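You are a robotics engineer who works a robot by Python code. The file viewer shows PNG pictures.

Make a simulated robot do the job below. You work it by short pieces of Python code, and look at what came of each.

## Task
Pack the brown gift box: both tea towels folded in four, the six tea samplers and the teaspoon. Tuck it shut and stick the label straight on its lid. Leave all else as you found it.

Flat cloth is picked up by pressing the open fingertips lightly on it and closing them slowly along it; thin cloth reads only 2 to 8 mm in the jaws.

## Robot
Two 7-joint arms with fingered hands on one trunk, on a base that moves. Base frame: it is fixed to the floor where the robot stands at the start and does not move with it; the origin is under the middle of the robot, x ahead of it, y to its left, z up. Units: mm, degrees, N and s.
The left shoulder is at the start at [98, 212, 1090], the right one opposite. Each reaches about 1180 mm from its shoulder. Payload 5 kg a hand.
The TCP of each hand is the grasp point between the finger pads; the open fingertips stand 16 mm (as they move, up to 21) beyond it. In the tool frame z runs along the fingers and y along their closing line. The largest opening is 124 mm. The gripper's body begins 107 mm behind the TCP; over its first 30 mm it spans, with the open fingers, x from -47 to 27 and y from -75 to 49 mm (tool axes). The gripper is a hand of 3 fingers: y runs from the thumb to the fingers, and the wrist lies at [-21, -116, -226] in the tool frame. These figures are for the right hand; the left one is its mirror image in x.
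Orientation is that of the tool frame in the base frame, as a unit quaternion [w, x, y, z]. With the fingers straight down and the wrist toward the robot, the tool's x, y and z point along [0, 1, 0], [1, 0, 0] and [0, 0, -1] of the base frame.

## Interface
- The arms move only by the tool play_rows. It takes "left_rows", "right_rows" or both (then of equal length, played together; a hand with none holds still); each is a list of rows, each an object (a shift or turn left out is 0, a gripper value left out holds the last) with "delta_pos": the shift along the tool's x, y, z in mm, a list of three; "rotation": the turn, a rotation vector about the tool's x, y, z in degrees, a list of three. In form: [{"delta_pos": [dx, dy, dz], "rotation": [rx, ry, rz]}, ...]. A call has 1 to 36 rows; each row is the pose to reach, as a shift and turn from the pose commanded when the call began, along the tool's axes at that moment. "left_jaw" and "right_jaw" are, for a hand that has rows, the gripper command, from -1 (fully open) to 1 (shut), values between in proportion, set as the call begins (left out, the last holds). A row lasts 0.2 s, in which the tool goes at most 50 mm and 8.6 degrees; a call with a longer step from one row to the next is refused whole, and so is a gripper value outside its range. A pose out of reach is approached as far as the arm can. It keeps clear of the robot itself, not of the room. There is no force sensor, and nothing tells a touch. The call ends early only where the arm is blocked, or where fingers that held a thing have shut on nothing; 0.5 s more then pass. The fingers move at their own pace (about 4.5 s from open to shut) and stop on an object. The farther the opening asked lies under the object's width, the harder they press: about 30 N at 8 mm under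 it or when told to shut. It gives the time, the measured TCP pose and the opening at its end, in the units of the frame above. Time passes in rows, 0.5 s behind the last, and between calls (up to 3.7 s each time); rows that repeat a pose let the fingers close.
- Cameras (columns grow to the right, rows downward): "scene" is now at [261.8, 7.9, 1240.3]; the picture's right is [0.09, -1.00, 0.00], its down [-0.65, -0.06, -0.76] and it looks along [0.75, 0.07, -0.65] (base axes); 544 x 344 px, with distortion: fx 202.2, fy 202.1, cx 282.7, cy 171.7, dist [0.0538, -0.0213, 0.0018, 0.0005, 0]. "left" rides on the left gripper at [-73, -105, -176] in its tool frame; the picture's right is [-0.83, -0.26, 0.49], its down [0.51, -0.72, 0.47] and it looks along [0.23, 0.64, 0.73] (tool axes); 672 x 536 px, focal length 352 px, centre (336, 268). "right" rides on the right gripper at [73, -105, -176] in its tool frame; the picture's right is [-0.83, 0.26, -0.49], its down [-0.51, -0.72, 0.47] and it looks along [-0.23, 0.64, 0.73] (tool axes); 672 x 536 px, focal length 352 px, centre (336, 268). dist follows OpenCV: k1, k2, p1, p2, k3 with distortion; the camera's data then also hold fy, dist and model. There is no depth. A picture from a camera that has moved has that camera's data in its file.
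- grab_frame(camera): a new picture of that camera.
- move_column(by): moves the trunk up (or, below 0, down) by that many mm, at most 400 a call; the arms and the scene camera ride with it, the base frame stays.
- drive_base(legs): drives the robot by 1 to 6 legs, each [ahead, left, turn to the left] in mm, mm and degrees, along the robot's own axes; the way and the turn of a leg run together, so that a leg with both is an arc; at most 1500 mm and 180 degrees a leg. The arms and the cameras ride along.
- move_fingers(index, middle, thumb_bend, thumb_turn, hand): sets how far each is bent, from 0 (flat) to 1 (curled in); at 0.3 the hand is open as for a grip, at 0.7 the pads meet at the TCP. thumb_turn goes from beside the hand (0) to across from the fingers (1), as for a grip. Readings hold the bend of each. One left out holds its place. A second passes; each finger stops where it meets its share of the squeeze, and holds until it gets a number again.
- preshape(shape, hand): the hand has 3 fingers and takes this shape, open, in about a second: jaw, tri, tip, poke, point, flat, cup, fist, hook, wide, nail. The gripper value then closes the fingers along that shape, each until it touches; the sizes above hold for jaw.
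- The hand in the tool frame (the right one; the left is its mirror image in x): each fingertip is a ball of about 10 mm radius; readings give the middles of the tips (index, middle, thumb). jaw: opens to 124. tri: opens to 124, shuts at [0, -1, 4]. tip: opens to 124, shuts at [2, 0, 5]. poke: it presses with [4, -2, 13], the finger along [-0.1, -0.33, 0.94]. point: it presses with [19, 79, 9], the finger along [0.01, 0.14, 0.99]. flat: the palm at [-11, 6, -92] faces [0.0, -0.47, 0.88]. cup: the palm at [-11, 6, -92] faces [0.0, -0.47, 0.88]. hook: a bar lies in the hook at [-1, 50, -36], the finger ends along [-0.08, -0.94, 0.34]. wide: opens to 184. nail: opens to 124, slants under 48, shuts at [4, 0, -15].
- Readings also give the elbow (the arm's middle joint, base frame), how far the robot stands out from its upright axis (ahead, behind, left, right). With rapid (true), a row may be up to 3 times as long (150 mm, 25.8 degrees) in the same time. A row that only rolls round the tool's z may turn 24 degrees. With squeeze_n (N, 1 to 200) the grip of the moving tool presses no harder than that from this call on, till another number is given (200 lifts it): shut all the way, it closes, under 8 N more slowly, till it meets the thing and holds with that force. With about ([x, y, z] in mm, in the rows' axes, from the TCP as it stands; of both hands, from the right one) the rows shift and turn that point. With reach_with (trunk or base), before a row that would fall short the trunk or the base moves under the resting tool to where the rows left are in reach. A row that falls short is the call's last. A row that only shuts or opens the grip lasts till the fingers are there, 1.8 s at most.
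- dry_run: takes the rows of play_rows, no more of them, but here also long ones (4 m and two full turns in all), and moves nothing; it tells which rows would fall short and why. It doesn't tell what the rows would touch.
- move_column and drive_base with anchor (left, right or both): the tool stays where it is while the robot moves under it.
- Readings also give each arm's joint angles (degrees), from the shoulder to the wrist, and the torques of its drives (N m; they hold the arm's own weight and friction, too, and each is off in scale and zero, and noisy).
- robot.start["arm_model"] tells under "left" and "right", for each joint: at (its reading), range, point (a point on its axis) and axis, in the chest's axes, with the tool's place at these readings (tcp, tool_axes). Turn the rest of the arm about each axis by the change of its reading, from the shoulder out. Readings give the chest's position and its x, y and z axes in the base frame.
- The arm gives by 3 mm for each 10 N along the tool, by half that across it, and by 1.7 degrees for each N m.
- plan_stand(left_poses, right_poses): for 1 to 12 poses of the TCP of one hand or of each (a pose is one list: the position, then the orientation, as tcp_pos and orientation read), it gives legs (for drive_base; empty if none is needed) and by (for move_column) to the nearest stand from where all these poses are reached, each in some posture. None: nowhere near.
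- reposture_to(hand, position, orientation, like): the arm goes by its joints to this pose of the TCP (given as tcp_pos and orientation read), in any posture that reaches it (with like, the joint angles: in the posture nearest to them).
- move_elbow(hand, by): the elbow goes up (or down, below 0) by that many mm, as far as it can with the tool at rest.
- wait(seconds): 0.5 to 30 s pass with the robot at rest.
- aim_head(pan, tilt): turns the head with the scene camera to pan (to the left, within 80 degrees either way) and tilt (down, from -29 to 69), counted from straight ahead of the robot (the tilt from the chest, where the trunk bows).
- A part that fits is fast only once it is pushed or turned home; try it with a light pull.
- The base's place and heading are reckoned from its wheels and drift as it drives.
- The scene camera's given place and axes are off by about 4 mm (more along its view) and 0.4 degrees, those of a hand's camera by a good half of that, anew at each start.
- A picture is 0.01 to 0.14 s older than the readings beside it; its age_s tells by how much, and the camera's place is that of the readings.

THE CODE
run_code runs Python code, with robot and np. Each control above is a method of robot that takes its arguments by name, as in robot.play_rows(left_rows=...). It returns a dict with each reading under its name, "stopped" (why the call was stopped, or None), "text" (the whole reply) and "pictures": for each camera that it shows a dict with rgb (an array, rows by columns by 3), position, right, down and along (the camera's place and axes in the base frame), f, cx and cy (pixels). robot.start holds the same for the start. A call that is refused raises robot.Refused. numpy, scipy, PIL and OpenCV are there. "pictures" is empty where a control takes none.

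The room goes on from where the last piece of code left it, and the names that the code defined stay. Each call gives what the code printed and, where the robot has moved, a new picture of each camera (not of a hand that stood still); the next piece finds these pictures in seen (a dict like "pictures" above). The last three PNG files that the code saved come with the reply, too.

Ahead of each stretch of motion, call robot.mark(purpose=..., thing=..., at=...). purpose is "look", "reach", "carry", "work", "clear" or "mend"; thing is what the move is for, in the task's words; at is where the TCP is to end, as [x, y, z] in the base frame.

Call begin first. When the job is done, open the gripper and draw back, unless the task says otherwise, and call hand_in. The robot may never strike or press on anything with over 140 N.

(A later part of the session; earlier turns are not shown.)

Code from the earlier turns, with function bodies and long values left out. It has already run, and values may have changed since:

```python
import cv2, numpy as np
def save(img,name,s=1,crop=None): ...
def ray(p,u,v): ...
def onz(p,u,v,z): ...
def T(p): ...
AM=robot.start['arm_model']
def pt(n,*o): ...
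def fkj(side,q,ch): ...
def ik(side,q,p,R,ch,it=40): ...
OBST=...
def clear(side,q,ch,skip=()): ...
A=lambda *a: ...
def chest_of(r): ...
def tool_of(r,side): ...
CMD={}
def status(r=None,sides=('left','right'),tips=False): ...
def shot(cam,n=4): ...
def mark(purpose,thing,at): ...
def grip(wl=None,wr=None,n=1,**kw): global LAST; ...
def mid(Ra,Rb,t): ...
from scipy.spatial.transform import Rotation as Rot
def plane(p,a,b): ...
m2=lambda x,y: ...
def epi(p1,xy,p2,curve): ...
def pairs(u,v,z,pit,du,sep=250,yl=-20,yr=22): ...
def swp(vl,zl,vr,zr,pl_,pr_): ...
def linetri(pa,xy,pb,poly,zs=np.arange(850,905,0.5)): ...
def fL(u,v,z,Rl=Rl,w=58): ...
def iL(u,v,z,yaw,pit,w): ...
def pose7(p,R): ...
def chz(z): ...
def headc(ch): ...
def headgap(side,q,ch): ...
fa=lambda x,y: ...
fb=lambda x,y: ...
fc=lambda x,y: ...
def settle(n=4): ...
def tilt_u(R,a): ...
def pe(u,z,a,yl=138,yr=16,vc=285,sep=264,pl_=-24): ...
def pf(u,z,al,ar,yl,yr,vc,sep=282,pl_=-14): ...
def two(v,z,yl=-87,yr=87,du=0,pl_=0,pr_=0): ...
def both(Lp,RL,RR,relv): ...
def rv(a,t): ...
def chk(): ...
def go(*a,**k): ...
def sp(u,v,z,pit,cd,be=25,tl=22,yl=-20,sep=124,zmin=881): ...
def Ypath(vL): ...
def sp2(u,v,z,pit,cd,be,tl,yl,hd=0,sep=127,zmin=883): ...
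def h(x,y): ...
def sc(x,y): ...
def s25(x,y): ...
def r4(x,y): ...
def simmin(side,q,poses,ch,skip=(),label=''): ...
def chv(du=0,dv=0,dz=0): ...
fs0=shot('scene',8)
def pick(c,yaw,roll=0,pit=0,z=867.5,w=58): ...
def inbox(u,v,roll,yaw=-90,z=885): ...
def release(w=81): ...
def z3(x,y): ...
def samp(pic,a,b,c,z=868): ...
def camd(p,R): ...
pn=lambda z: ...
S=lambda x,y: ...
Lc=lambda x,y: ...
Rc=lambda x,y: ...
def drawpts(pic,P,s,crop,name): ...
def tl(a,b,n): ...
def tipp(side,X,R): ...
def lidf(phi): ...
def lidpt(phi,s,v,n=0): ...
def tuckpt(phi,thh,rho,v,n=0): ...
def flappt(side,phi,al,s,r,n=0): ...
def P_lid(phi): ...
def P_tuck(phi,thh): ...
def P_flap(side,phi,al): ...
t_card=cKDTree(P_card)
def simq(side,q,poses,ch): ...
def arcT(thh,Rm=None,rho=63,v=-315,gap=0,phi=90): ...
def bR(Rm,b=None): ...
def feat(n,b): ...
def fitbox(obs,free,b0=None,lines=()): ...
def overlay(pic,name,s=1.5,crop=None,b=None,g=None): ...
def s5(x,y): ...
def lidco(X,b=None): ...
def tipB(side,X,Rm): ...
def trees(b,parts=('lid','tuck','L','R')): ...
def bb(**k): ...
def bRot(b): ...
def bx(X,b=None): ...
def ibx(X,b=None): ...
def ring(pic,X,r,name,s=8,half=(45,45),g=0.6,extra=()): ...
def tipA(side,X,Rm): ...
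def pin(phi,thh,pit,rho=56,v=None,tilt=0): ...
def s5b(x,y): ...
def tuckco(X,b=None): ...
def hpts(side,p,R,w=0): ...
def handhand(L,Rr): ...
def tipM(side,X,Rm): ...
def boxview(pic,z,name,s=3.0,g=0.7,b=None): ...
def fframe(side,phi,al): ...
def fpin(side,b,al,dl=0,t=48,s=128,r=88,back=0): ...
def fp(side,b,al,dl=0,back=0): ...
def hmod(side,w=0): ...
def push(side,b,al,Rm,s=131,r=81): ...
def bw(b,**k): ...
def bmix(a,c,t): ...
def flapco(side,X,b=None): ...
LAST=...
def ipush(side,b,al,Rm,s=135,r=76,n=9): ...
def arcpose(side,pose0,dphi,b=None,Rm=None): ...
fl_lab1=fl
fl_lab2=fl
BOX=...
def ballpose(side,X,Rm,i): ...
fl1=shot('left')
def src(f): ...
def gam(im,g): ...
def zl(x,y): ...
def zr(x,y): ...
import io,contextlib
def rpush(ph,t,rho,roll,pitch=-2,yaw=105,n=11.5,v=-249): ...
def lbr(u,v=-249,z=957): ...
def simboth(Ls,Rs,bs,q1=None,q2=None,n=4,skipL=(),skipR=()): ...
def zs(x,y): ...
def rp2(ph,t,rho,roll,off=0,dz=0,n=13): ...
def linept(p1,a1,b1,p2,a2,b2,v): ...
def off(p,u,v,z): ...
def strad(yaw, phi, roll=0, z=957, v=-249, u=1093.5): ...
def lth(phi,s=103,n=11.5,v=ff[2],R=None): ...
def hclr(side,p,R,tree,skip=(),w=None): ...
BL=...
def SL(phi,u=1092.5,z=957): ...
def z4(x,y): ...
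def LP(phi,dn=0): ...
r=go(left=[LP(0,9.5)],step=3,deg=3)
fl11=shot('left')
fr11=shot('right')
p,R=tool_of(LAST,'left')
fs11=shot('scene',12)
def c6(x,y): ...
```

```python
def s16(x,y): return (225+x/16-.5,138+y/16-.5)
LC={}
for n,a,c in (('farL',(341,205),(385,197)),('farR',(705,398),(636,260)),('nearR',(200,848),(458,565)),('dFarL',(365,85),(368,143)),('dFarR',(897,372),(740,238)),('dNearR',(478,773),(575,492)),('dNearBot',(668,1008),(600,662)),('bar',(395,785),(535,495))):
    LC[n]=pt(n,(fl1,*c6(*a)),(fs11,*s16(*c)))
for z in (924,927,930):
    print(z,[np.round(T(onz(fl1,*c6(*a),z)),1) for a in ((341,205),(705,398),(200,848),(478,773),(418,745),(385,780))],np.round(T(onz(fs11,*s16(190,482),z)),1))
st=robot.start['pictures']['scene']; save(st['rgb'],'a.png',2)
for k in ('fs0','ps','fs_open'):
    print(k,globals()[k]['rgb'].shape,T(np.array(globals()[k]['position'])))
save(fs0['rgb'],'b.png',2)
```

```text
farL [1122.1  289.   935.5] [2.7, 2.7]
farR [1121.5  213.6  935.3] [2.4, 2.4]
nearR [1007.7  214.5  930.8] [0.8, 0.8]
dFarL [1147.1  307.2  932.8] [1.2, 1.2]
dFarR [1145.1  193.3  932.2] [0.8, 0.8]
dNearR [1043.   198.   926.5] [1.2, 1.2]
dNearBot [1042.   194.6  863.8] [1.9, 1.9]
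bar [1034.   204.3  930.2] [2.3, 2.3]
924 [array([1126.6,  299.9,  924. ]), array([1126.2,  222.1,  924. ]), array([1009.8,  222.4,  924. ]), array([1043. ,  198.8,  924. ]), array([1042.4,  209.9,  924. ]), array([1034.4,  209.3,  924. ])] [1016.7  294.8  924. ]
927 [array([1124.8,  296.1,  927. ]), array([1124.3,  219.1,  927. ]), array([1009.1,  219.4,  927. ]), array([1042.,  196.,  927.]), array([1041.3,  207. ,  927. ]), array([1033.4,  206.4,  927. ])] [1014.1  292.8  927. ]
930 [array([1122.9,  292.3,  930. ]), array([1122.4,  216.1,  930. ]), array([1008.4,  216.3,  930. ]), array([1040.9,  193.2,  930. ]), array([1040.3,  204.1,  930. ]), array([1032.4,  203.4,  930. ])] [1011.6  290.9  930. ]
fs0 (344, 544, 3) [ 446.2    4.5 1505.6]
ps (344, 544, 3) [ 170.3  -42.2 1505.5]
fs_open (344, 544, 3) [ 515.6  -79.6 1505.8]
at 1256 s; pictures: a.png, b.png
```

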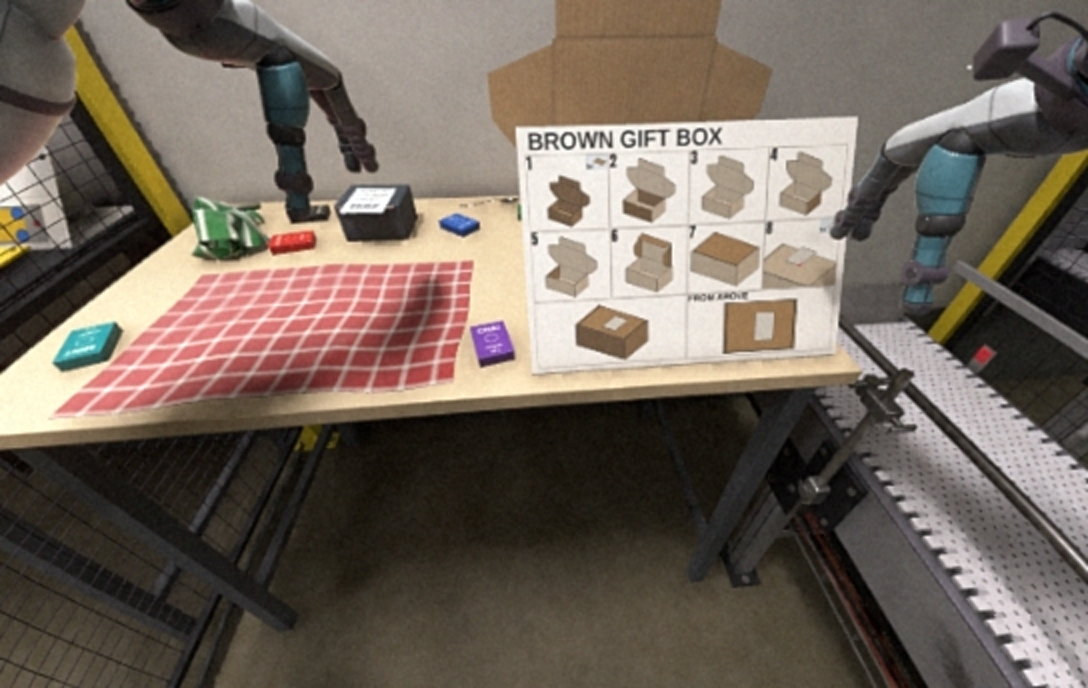

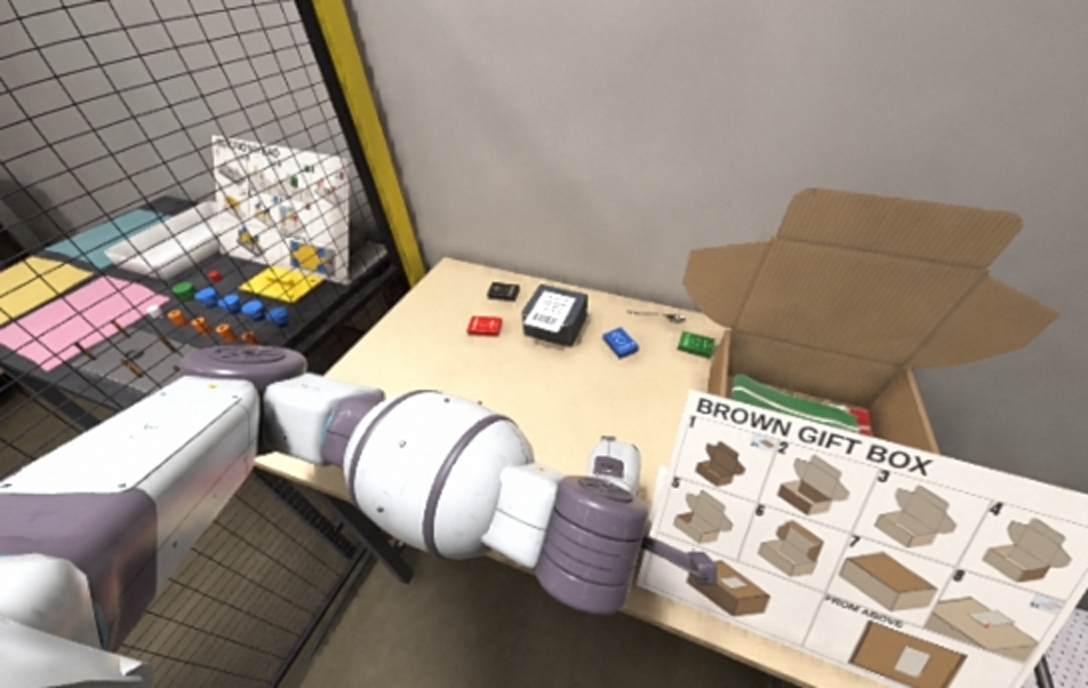

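```python
def up(psi=0,sig=0,yaw=0,t=0):
    c,s=np.cos(np.radians(psi)),np.sin(np.radians(psi)); z=A(c,s,0); y=A(0,0,-1); M=np.stack([np.cross(y,z),y,z],1)
    M=M@Rot.from_euler('x',-t,degrees=True).as_matrix()
    return Rot.from_euler('z',yaw,degrees=True).as_matrix()@Rot.from_euler('y',sig,degrees=True).as_matrix()@M
print(np.round(up(0,30),2), np.round(up(0,0,0,20),2)[:,2])
qL=np.array(LAST['left_joint angles']); ch=chest_of(LAST); print({k:(np.round(v[0]),np.round(v[2])) for k,v in OBST.items()})
rng=np.random.default_rng(0); lo,hi=np.array(AM['left']['range']).T
def sols(p,R,n=40):
    S=[]
    for i in range(n):
        q0=np.concatenate([qL[:4]+rng.normal(0,12,4),rng.uniform(lo[4:],hi[4:])]); q,e=ik('left',np.clip(q0,lo+2,hi-2),p,R,ch,120)
        if e<1.5 and not any(np.abs(q-s).max()<35 for s in S): S.append(q)
    return S
for psi in (0,-25,-45):
    print('psi',psi)
    for q in sols(A(1018,254,930),up(psi)):
        with contextlib.redirect_stdout(io.StringIO()):
            q2=simmin('left',q,[(A(1040,254,1040),up(psi,25)),(A(1000,0,1100),up(psi,30,-3)),(A(975,-255,1030),up(psi,30,-5.5))],ch)
        print('  ',np.round(q).astype(int),np.round(fkj('left',q,ch)[2][3]),list(clear('left',q,ch,('disp',)).items())[:2],'->',np.round(q2).astype(int),round(np.linalg.norm(fkj('left',q2,ch)[0]-A(975,-255,1030))),list(clear('left',q2,ch).items())[:1])
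```

```text
[[ 0.  -0.5  0.9]
 [-1.   0.   0. ]
 [ 0.  -0.9 -0.5]] [ 0.9  0.  -0.3]
{'sign': (array([ 710., -260.,  986.]), array([152., 212.,   4.])), 'fence': (array([500., 780., 750.]), array([1500,   55,  770])), 'wall': (array([1340.,    0., 1000.]), array([  50, 2000, 1500])), 'table': (array([930.,  80., 835.]), array([325, 570,  15])), 'disp': (array([1088.,  239.,  890.]), array([65, 58, 42])), 'conv': (array([ 300., -800.,  390.]), array([1000.,  220.,  390.])), 'legL': (array([648., 617., 415.]), array([ 18.,  18., 415.])), 'floor': (array([  0.,   0., -50.]), array([3000., 3000.,   50.])), 'post': (array([ 596., -560.,  650.]), array([ 25.,  45., 160.]))}
psi 0
   [  56   61  -70  118    8  -49 -110] [ 475.  524. 1149.] [('table', (23, 'knuckle')), ('fence', (116, 'elbow'))] -> [ 84   4 -82 108  47 -99 -99] 0 [('sign', (26, 'fore'))]
   [ 116   49 -146  118   -6  -48  -59] [ 635.  493. 1368.] [('table', (23, 'knuckle')), ('fence', (147, 'elbow'))] -> [ 128   -5 -121  108   76  -55  -76] 0 [('sign', (46, 'palm'))]
   [ 21 -17  21 118  12 -73 144] [463. -16. 884.] [('table', (14, 'fore')), ('sign', (71, 'fore'))] -> [  24  -22  -34  118  -20 -108  170] 62 [('sign', (-16, 'fore'))]
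   [  24   44  -28  118   15  -55 -143] [398. 428. 994.] [('table', (23, 'knuckle')), ('fence', (212, 'elbow'))] -> [  67    0  -68  108   31 -111 -114] 0 [('sign', (-43, 'fore'))]
   [  17   23   -8  118 -163   61    9] [378. 284. 898.] [('table', (23, 'knuckle')), ('sign', (232, 'fore'))] -> [  66   -1  -67  108 -150  111   65] 0 [('sign', (-47, 'fore'))]
psi -25
   [ 19  40 -11 112  53 -51 165] [374. 407. 973.] [('table', (23, 'knuckle')), ('legL', (211, 'fore'))] -> [  30  -22  -27  115    3 -114  171] 24 [('sign', (-50, 'fore'))]
   [ 115   59 -144  112  -29  -18  -61] [ 564.  534. 1357.] [('table', (23, 'knuckle')), ('fence', (106, 'elbow'))] -> [ 124    7 -121  113   69  -37  -96] 0 [('sign', (58, 'palm'))]
   [ 111   61 -138  112  159   16  108] [ 548.  541. 1339.] [('table', (23, 'knuckle')), ('fence', (99, 'elbow'))] -> [  30  -22  -27  115    3 -114  171] 24 [('sign', (-50, 'fore'))]
   [  92   67 -113  112   12  -15 -113] [ 500.  554. 1276.] [('table', (23, 'knuckle')), ('fence', (86, 'elbow'))] -> [ 125    7 -122  113   70  -37  -96] 0 [('sign', (58, 'palm'))]
   [  88   68 -107  112 -162   16   60] [ 491.  554. 1264.] [('table', (23, 'knuckle')), ('fence', (86, 'elbow'))] -> [ 130    4 -127  113 -110   31   88] 0 [('sign', (58, 'palm'))]
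   [  60   68  -74  112   40  -21 -150] [ 449.  548. 1196.] [('table', (23, 'knuckle')), ('fence', (92, 'elbow'))] -> [  89   16  -87  113   59  -72 -116] 0 [('sign', (53, 'fore'))]
   [  49   66  -59  112 -134   25   20] [ 432.  538. 1162.] [('table', (23, 'knuckle')), ('fence', (102, 'elbow'))] -> [  79   15  -77  113 -126   81   57] 0 [('sign', (28, 'fore'))]
psi -45
   [ 101   66 -122  102  -26   12  -83] [ 516.  551. 1302.] [('table', (23, 'knuckle')), ('fence', (89, 'elbow'))] -> [ 136    2 -140  111  -25    2   -8] 0 [('sign', (83, 'palm'))]
   [ 113   61 -139  102 -163  -11   59] [ 549.  541. 1345.] [('table', (23, 'knuckle')), ('fence', (99, 'elbow'))] -> [ 137    1 -141  111 -163   -2  130] 0 [('sign', (83, 'palm'))]
   [ 104   65 -126  102  163  -11   89] [ 524.  550. 1312.] [('table', (23, 'knuckle')), ('fence', (90, 'elbow'))] -> [ 136    2 -140  111  156   -2  171] 0 [('sign', (83, 'palm'))]
   [ 117   58 -146  102   37   13 -138] [ 567.  532. 1365.] [('table', (23, 'knuckle')), ('fence', (108, 'elbow'))] -> [ 136    2 -140  111  -25    2   -8] 0 [('sign', (83, 'palm'))]
   [ 28  50 -20 102  84 -51 136] [ 406.  466. 1035.] [('table', (23, 'knuckle')), ('fence', (174, 'elbow'))] -> [  34  -19  -23  111   25 -114  171] 1 [('sign', (-76, 'fore'))]
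   [  84   68 -100  102  126  -17  120] [ 487.  554. 1257.] [('table', (23, 'knuckle')), ('fence', (86, 'elbow'))] -> [ 136    2 -140  111  157   -2  170] 0 [('sign', (83, 'palm'))]
   [111 -14 136 102 -56 -91  26] [ 845.   85. 1359.] [('table', (23, 'knuckle')), ('sign', (196, 'elbow'))] -> [  98  -22  146   14 -105  -99  126] 219 [('wall', (-49, 'cam'))]
   [ 70  68 -82 102 -67  22 -51] [ 466.  551. 1221.] [('table', (23, 'knuckle')), ('fence', (89, 'elbow'))] -> [  95   23  -94  111 -104   50   39] 0 [('sign', (83, 'palm'))]
at 1256 s; pictures: none, as the robot has not moved
```

```python
pl,Rl=CMD['left']
mark('clear','lid',off(pl,4,10,85))
r=go(left=[(off(pl,1,0,10),Rl),(off(pl,3,0,35),Rl),(off(pl,4,10,85),Rl)],step=14,deg=5)
fs12=shot('scene',8); fl12=shot('left'); fr12=shot('right')
save(gam(fr12['rgb'],.55),'r.png',7,(240,330,420,470)); save(gam(fl12['rgb'],.7),'l.png',1.5); save(gam(fs12['rgb'],.6),'s.png',8,(320,160,470,250))
```

```text
t 1258.5 stopped None base [381.6, -41.8, 21.1] chest [ 381.5 -114.5 1345. ]
left tcp [1067.5 -223.3 1047.6] err [-1.  -0.5  0.3] [-0.1 -0.3 -0.2] w 113.4 elb [ 822.7  241.8 1317. ] q [103.  12. -93.  86.  79. -64.  51.] {'wall': (138, 'knuckle'), 'sign': (190, 'fore'), 'disp': (328, 'fore')}
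at 1259 s; pictures: scene, left, r.png, l.png, s.png
```

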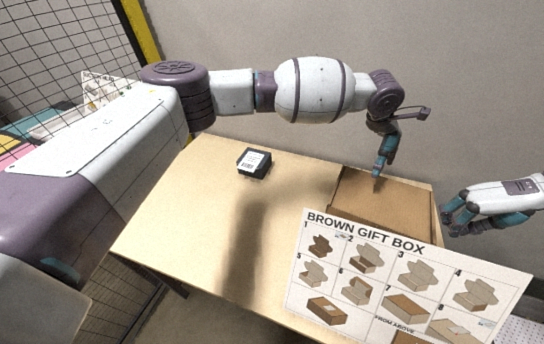

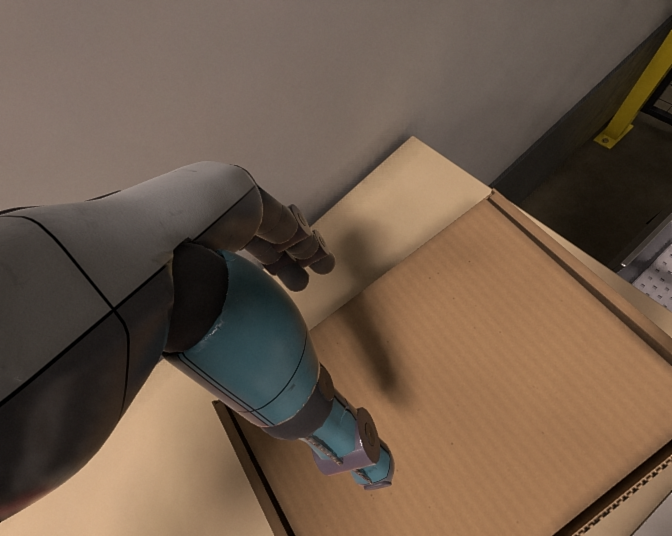

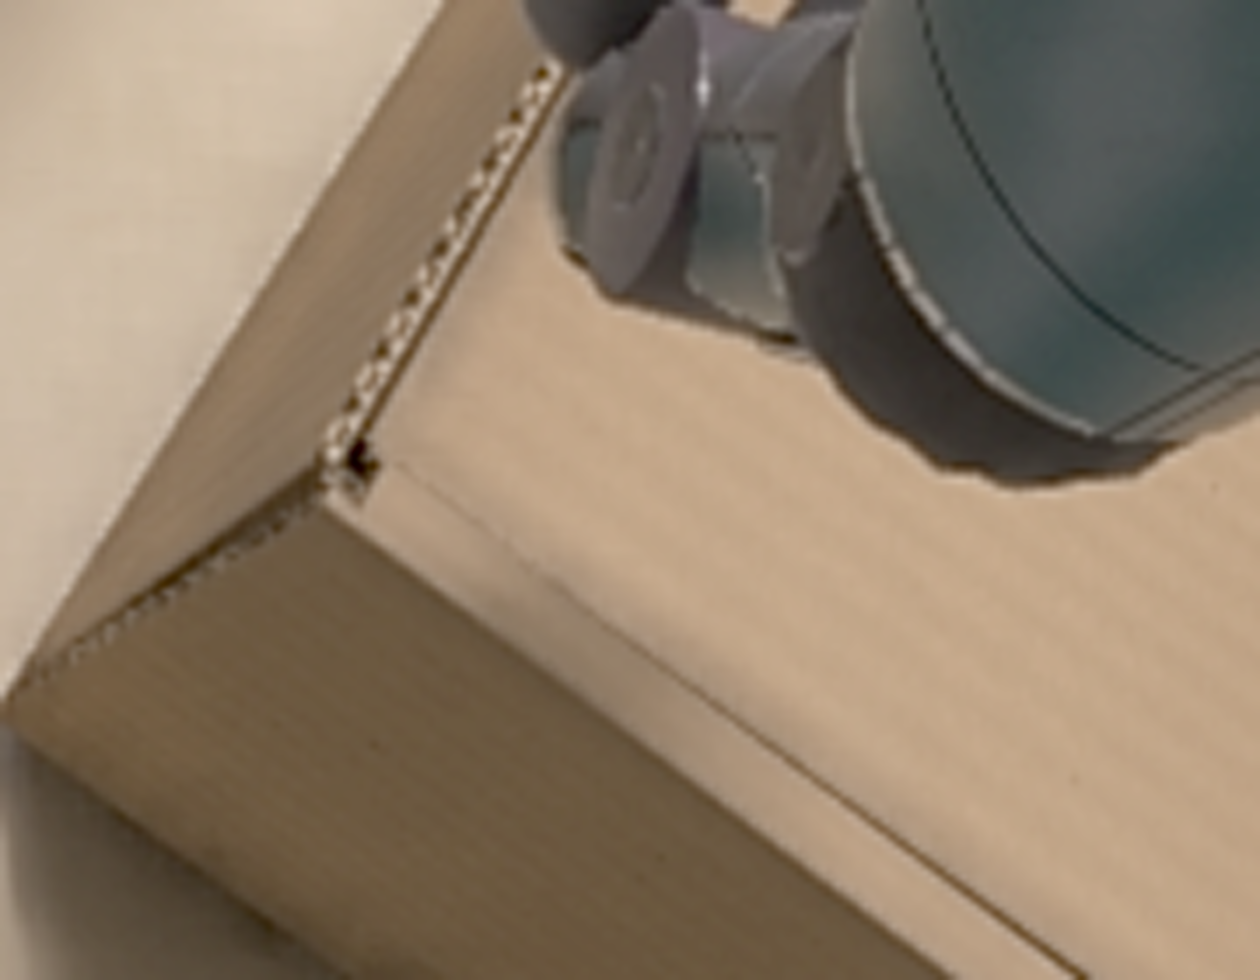

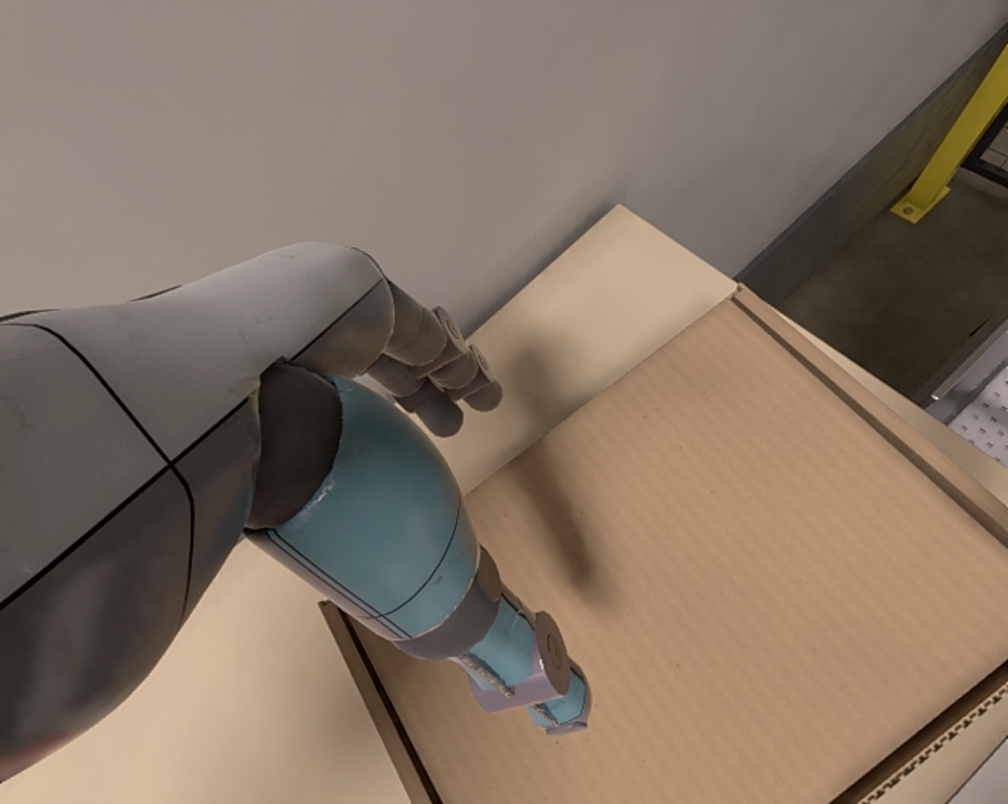

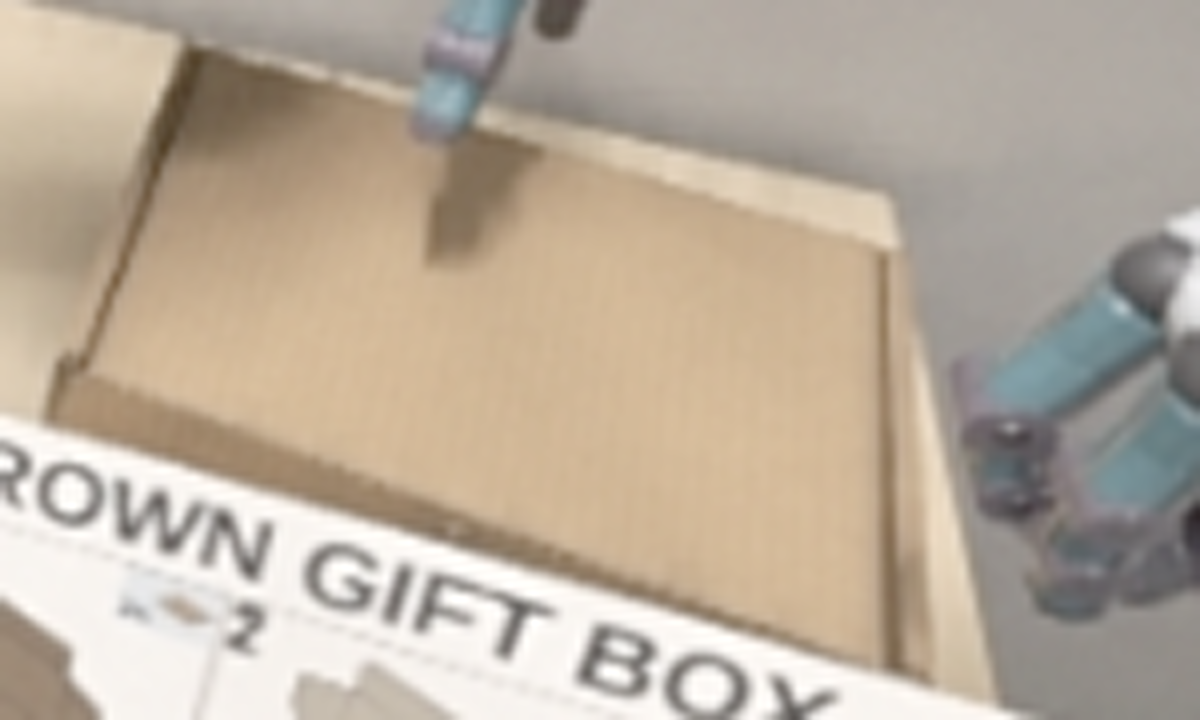

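```python
BOX.update(phi=-1,th=88); BL.update(phi=-1,th=88)
OBST['box']=(bx(A(979,-248.5,912)),bR(np.eye(3)),A(105,149,62))
OBST['disp']=(A(1092,251,890),np.eye(3),A(58,58,41))
qL=np.array(LAST['left_joint angles']); ch=chest_of(LAST)
RG=up(-10,0,0,5); PRE=(A(962,262,945),up(-10,0,0,10))
qT,e=ik('left',[104,53,-126,120,-4,-40,-75],*PRE,ch,200); print(np.round(qT),e)
path=[]
for t in np.linspace(0,1,7)[1:]:
    q=qL+(qT-qL)*t; p,R,_,_=fkj('left',q,ch); path.append((p,R)); print(np.round(p),np.round(R[:,2],2),np.round(R[:,1],2),clear('left',q,ch))
path[-1]=PRE
path=[(p+A(0,0,dz),R) for (p,R),dz in zip(path,(10,20,25,25,15,0))]
q=simmin('left',qL,path,ch)
d=go(left=path,dry=True); print(d['text'][:900])
```

```text
[ 119.   63. -142.  124.   13.  -35.  -91.] 0.0046127659421920705
[1097.  -89. 1006.] [-0.   0.3 -1. ] [ 0.8 -0.6 -0.2] {'box': (78, 'knuckle'), 'wall': (135, 'knuckle'), 'sign': (170, 'cam')}
[1111.   38.  983.] [ 0.3  0.5 -0.8] [ 0.5 -0.8 -0.3] {'box': (80, 'knuckle'), 'sign': (132, 'cam'), 'wall': (154, 'knuckle')}
[1105.  144.  972.] [ 0.6  0.6 -0.6] [ 0.2 -0.8 -0.5] {'disp': (106, 'thumb'), 'table': (128, 'knuckle'), 'box': (151, 'knuckle')}
[1078.  219.  966.] [ 0.8  0.4 -0.3] [-0.  -0.6 -0.8] {'disp': (29, 'knuckle'), 'table': (97, 'knuckle'), 'fence': (166, 'elbow')}
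[1030.  258.  957.] [ 1.   0.2 -0.2] [-0.2 -0.3 -0.9] {'disp': (60, 'knuckle'), 'table': (71, 'knuckle'), 'fence': (125, 'elbow')}
[962. 262. 945.] [ 1.  -0.2 -0.2] [-0.2  0.  -1. ] {'table': (53, 'knuckle'), 'fence': (94, 'elbow'), 'disp': (128, 'knuckle')}
 [1097  -89 1016] err 0 q [ 106   21 -100   93   69  -60   27] elb [ 797  309 1337] {}
 [1111   38 1003] err 0 q [ 110   29 -109  100   59  -55    3] elb [ 759  371 1360] {}
 [1105  144  997] err 0 q [ 114   38 -118  106   49  -50  -20] elb [ 713  425 1383] {}
 [1078  219  991] err 0 q [ 119   45 -130  113   38  -44  -42] elb [ 663  469 1402] {'disp': (50, 'knuckle')}
 [1030  258  972] err 0 q [ 123   51 -141  119   23  -38  -62] elb [ 613  503 1410] {'disp': (45, 'knuckle')}
 [962 262 945] err 0 q [ 122   61 -146  124   11  -35  -87] elb [ 544  541 1381] {'table': (53, 'knuckle')}
28 rows: every row is in reach
every row is in reach
left fingertips at the last pose, as now bent (base frame): [[884.0, 458.0, 880.0], [885.0, 434.0, 881.0], [906.0, 449.0, 1010.0]]
at 1259 s; pictures: scene
```

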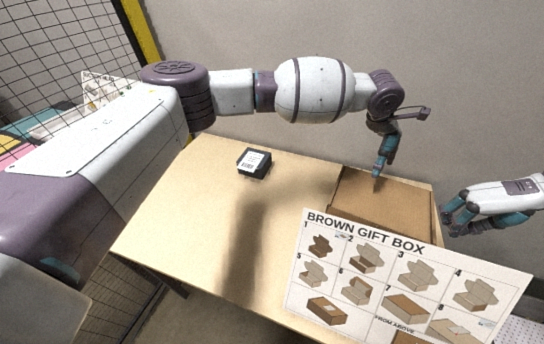

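```python
PRE=(A(968,262,942),up(-10,0,0,9))
pts=[A(1062,-95,1050),A(1040,30,1040),A(1008,135,1018),A(978,208,990),A(963,250,962),PRE[0]]
path2=[(p,R) for p,(_,R) in zip(pts,path)]; path2[-1]=PRE
q=simmin('left',qL,path2,ch)
tb=trees(BOX,('lid','box'))
for (p,R),w in zip(path2,(95,70,45,36,36,36)): print(hclr('left',p,R,tb,w=w),hclr('left',p,R,t_card,w=w))
d=go(left=path2,dry=True)
```

```text
[1062  -95 1050] err 0 q [109  23 -99  99  69 -63  31] elb [ 790  322 1358] {}
 [1040   30 1040] err 0 q [ 113   33 -108  112   58  -61   10] elb [ 738  397 1385] {}
 [1008  135 1018] err 0 q [ 117   43 -119  122   44  -57  -13] elb [ 677  458 1396] {}
 [978 208 990] err 0 q [ 120   51 -132  127   29  -52  -36] elb [ 620  500 1398] {}
 [963 250 962] err 0 q [ 124   55 -145  127   16  -43  -57] elb [ 584  520 1402] {}
 [968 262 942] err 0 q [ 120   61 -145  123    9  -35  -86] elb [ 548  540 1376] {'table': (49, 'knuckle')}
(46, 'tip') (170, 'cam')
(91, 'dip') (94, 'cam')
(143, 'mcp') (141, 'wrist')
(203, 'mmcp') (168, 'wrist')
(282, 'mmcp') (223, 'wrist')
(335, 'mdip') (271, 'wrist')
28 rows: every row is in reach
at 1259 s; pictures: scene
```

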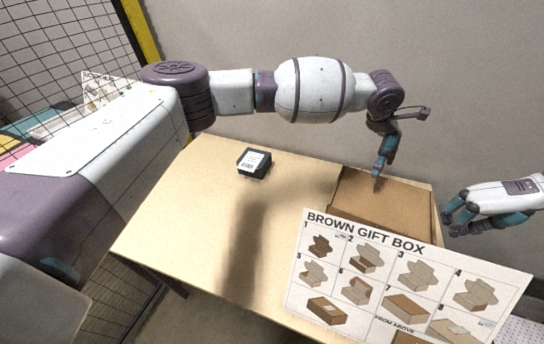

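```python
mark('reach','label',PRE[0])
r=go(left=path2,wl=34,step=42,deg=7.8)
status(r,['left'],tips=True)
fs13=shot('scene',8); fl13=shot('left',6)
save(gam(fl13['rgb'],.7),'l.png',1.5); save(fs13['rgb'],'s.png',8,(180,110,320,220))
```

```text
t 1264.0 stopped None base [381.6, -41.9, 21.1] chest [ 381.5 -114.5 1345.2]
left tcp [967.8 262.5 942. ] err [-0.2  0.5 -0. ] [ 0.3 -0.2 -0.2] w 33.3 elb [ 503.1  556.9 1316.9] q [ 105.   67. -125.  123.   17.  -37. -103.] {'fence': (83, 'elbow'), 'disp': (122, 'knuckle'), 'sign': (277, 'fore')}
t 1264.0 stopped None base [381.6, -41.9, 21.1] chest [ 381.5 -114.5 1345.2]
left tcp [967.8 262.5 942. ] err [-0.2  0.5 -0. ] [ 0.3 -0.2 -0.2] w 33.3 elb [ 503.1  556.9 1316.9] q [ 105.   67. -125.  123.   17.  -37. -103.] {'fence': (83, 'elbow'), 'disp': (122, 'knuckle'), 'sign': (277, 'fore')}
   tips [[-8.0, 26.3, 4.7], [14.9, 26.0, 3.5], [-0.3, -27.7, 3.9]] bend [0.59, 0.6, 0.6, 1.0] tau [23.56, 0.64, 14.03, 3.64, -1.13, -0.48, -0.2]
at 1264 s; pictures: scene, left, l.png, s.png
```

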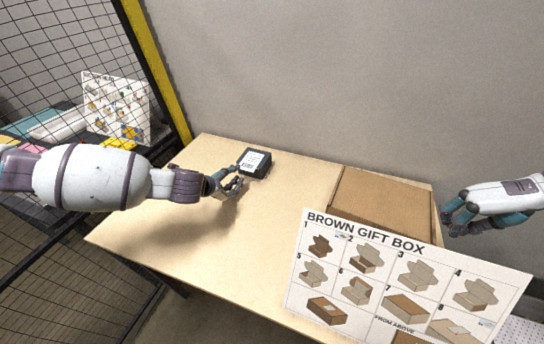

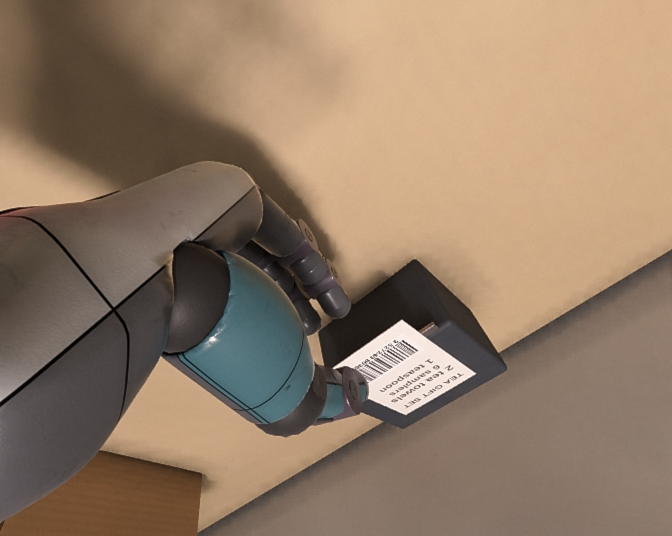

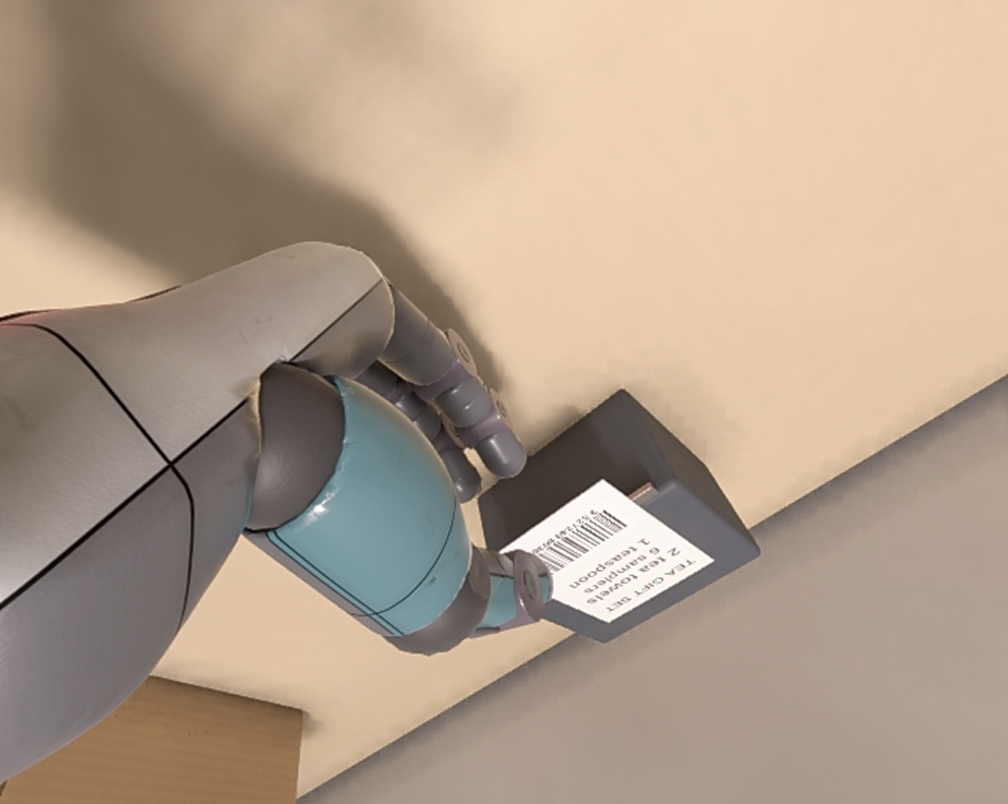

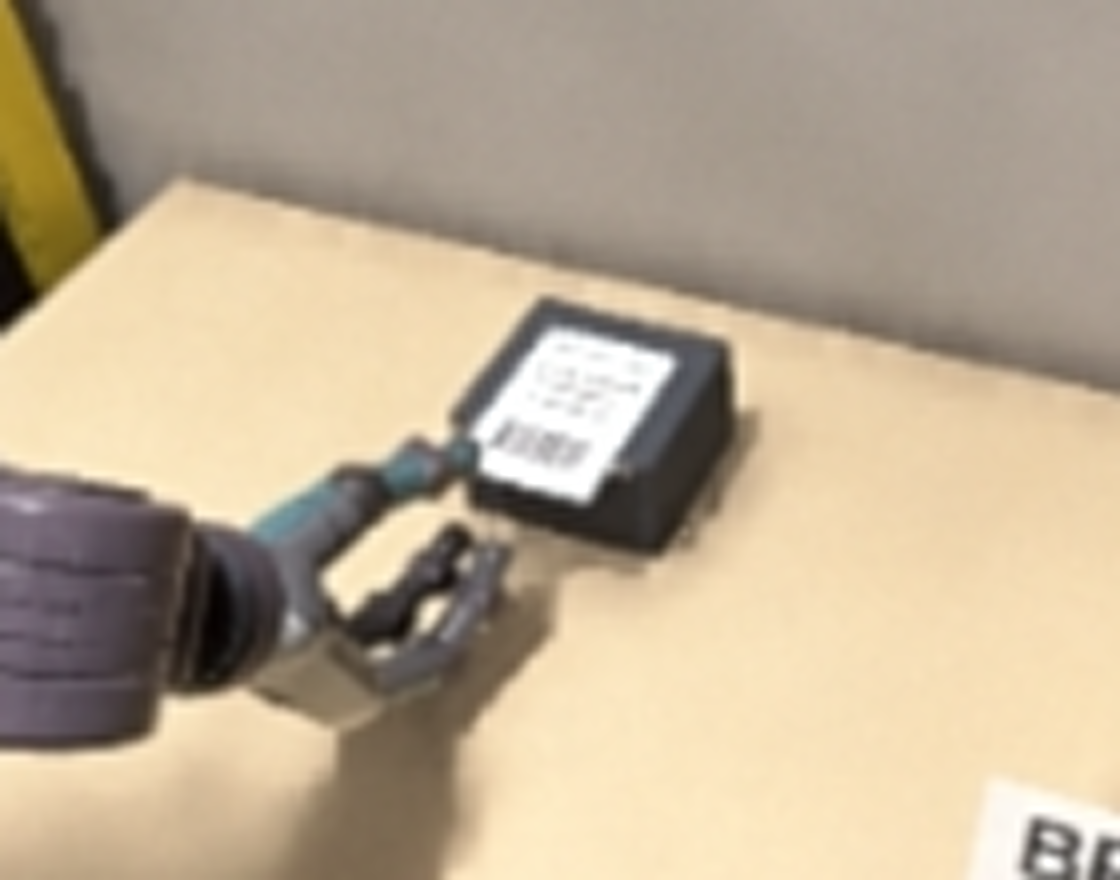

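```python
save(gam(fl13['rgb'],.6),'l.png',7,(320,290,520,440))
def edgefit(pic,a,b,n=25,half=4,t0=.08,t1=.92,chan=None):
    g=pic['rgb'].astype(float); g=g[...,2] if chan is None else chan(g)
    from scipy.ndimage import map_coordinates
    a=np.array(a,float); b=np.array(b,float); d=(b-a)/np.linalg.norm(b-a); nn=np.array([-d[1],d[0]]); P=[]
    s=np.arange(-half,half+.01,.25)
    for t in np.linspace(t0,t1,n):
        c=a+(b-a)*t; X=c[None]+s[:,None]*nn; v=map_coordinates(g,[X[:,1],X[:,0]],order=1); dv=np.abs(np.diff(v)); k=dv.argmax()
        w=dv*(np.abs(np.arange(len(dv))-k)<=6); P.append(c+nn*((s[:-1]+.125)@w/w.sum()))
    P=np.array(P)
    for _ in range(3):
        m=P.mean(0); u=np.linalg.svd(P-m)[2]; res=(P-m)@u[1]; P=P[np.abs(res)<max(2*res.std(),.25)]
    return m,u[0],P
def isect(l1,l2):
    t=np.linalg.solve(np.stack([l1[0+1],-l2[1]],1),l2[0]-l1[0]); return l1[0]+l1[1]*t[0]
nL,fL_,fR_=h(603,479),h(714,560),h(609,623)
eN=edgefit(fl13,nL,h(505,546)); eL=edgefit(fl13,nL,fL_); eF=edgefit(fl13,fL_,fR_); eR=edgefit(fl13,fR_,h(553,597))
cNL,cFL,cFR=isect(eN,eL),isect(eL,eF),isect(eF,eR); cNR=isect(eN,eR); print(cNL,cFL,cFR,cNR)
pt('farL',(fl13,*cFL),(fl1,*c6(341,205))); pt('farR',(fl13,*cFR),(fl1,*c6(705,398))); pt('nearR',(fl13,*cNR),(fl1,*c6(200,848)))
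for z in (924,927,930,933):
    C=[T(onz(fl13,*c,z)) for c in (cNL,cFL,cFR,cNR)]; print(z,[np.round(c[:2],1) for c in C],'len',round(np.linalg.norm(C[0]-C[1]),1),'wid',round(np.linalg.norm(C[1]-C[2]),1))
print('disp bottom corner',T(onz(fl13,*h(623,389),850)))
```

```text
[401.1 319.2] [475.9 373.4] [405.2 414.7] [318.7 376.8]
farL [1122.9  293.9  925.8] [2.7, 2.7]
farR [1122.6  217.6  925.6] [2.6, 2.6]
nearR [1007.   218.1  925.7] [2.8, 2.8]
924 [array([1005.7,  293.9]), array([1121.,  293.]), array([1120.6,  216.9]), array([1005.,  217.])] len 115.2 wid 76.1
927 [array([1002. ,  295.3]), array([1114.9,  294.4]), array([1114.5,  219.9]), array([1001.4,  219.9])] len 112.9 wid 74.5
930 [array([998.4, 296.7]), array([1108.8,  295.8]), array([1108.5,  222.8]), array([997.7, 222.9])] len 110.5 wid 73.0
933 [array([994.7, 298. ]), array([1102.8,  297.2]), array([1102.4,  225.8]), array([994. , 225.9])] len 108.1 wid 71.4
disp bottom corner [1042.4  313.8  850. ]
at 1264 s; pictures: l.png
```

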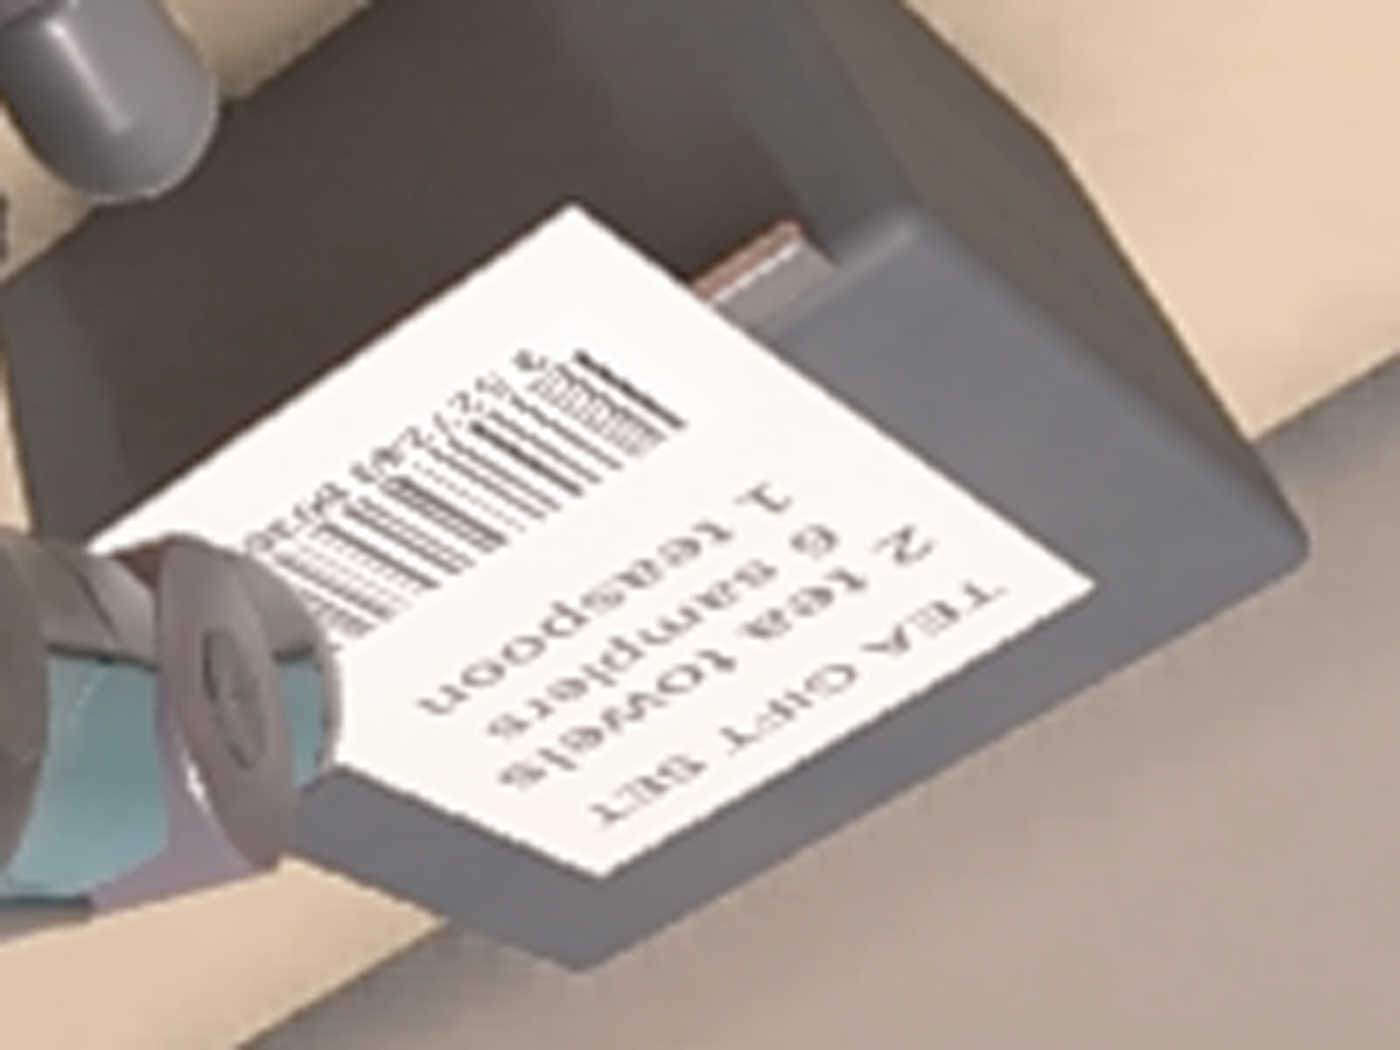

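```python
RG=up(-10,0,0,4); PG=A(1014.5,257,925.3)
mark('reach','label',PG)
r=go(left=[(A(990,260.5,929),mid(PRE[1],RG,.7)),(PG,RG)],step=14,deg=4,quiet=True)
r=grip(wl=0,n=1,squeeze_n=14)
status(r,['left'],tips=True)
fs14=shot('scene',8); fl14=shot('left',6)
save(gam(fl14['rgb'],.6),'l.png',5,(250,230,520,440)); save(fs14['rgb'],'s.png',12,(200,130,290,200))
```

```text
t 1267.7 None
left cmd [1014.5  257.   925.3] err [ 0.1 -0.1  0.9] [ 0.  -0.1 -0. ] w 0.0 [[-7.5, 7.9, 4.5], [15.4, 8.6, 3.5], [-0.4, -7.2, 4.0]] [25.16, 3.14, 13.15, 4.0, -1.1, -0.34, -0.31]
t 1267.7 stopped None base [381.7, -41.8, 21.1] chest [ 381.3 -114.4 1345.3]
left tcp [1014.6  256.9  926.2] err [ 0.1 -0.1  0.9] [ 0.  -0.1 -0. ] w 0.0 elb [ 535.3  544.2 1289.9] q [  98.   63. -120.  117.    8.  -35.  -95.] {'disp': (73, 'knuckle'), 'fence': (96, 'elbow'), 'sign': (275, 'fore')}
   tips [[-7.5, 7.9, 4.5], [15.4, 8.6, 3.5], [-0.4, -7.2, 4.0]] bend [0.7, 0.7, 0.7, 1.0] tau [25.16, 3.14, 13.15, 4.0, -1.1, -0.34, -0.31]
at 1268 s; pictures: scene, left, l.png, s.png
```

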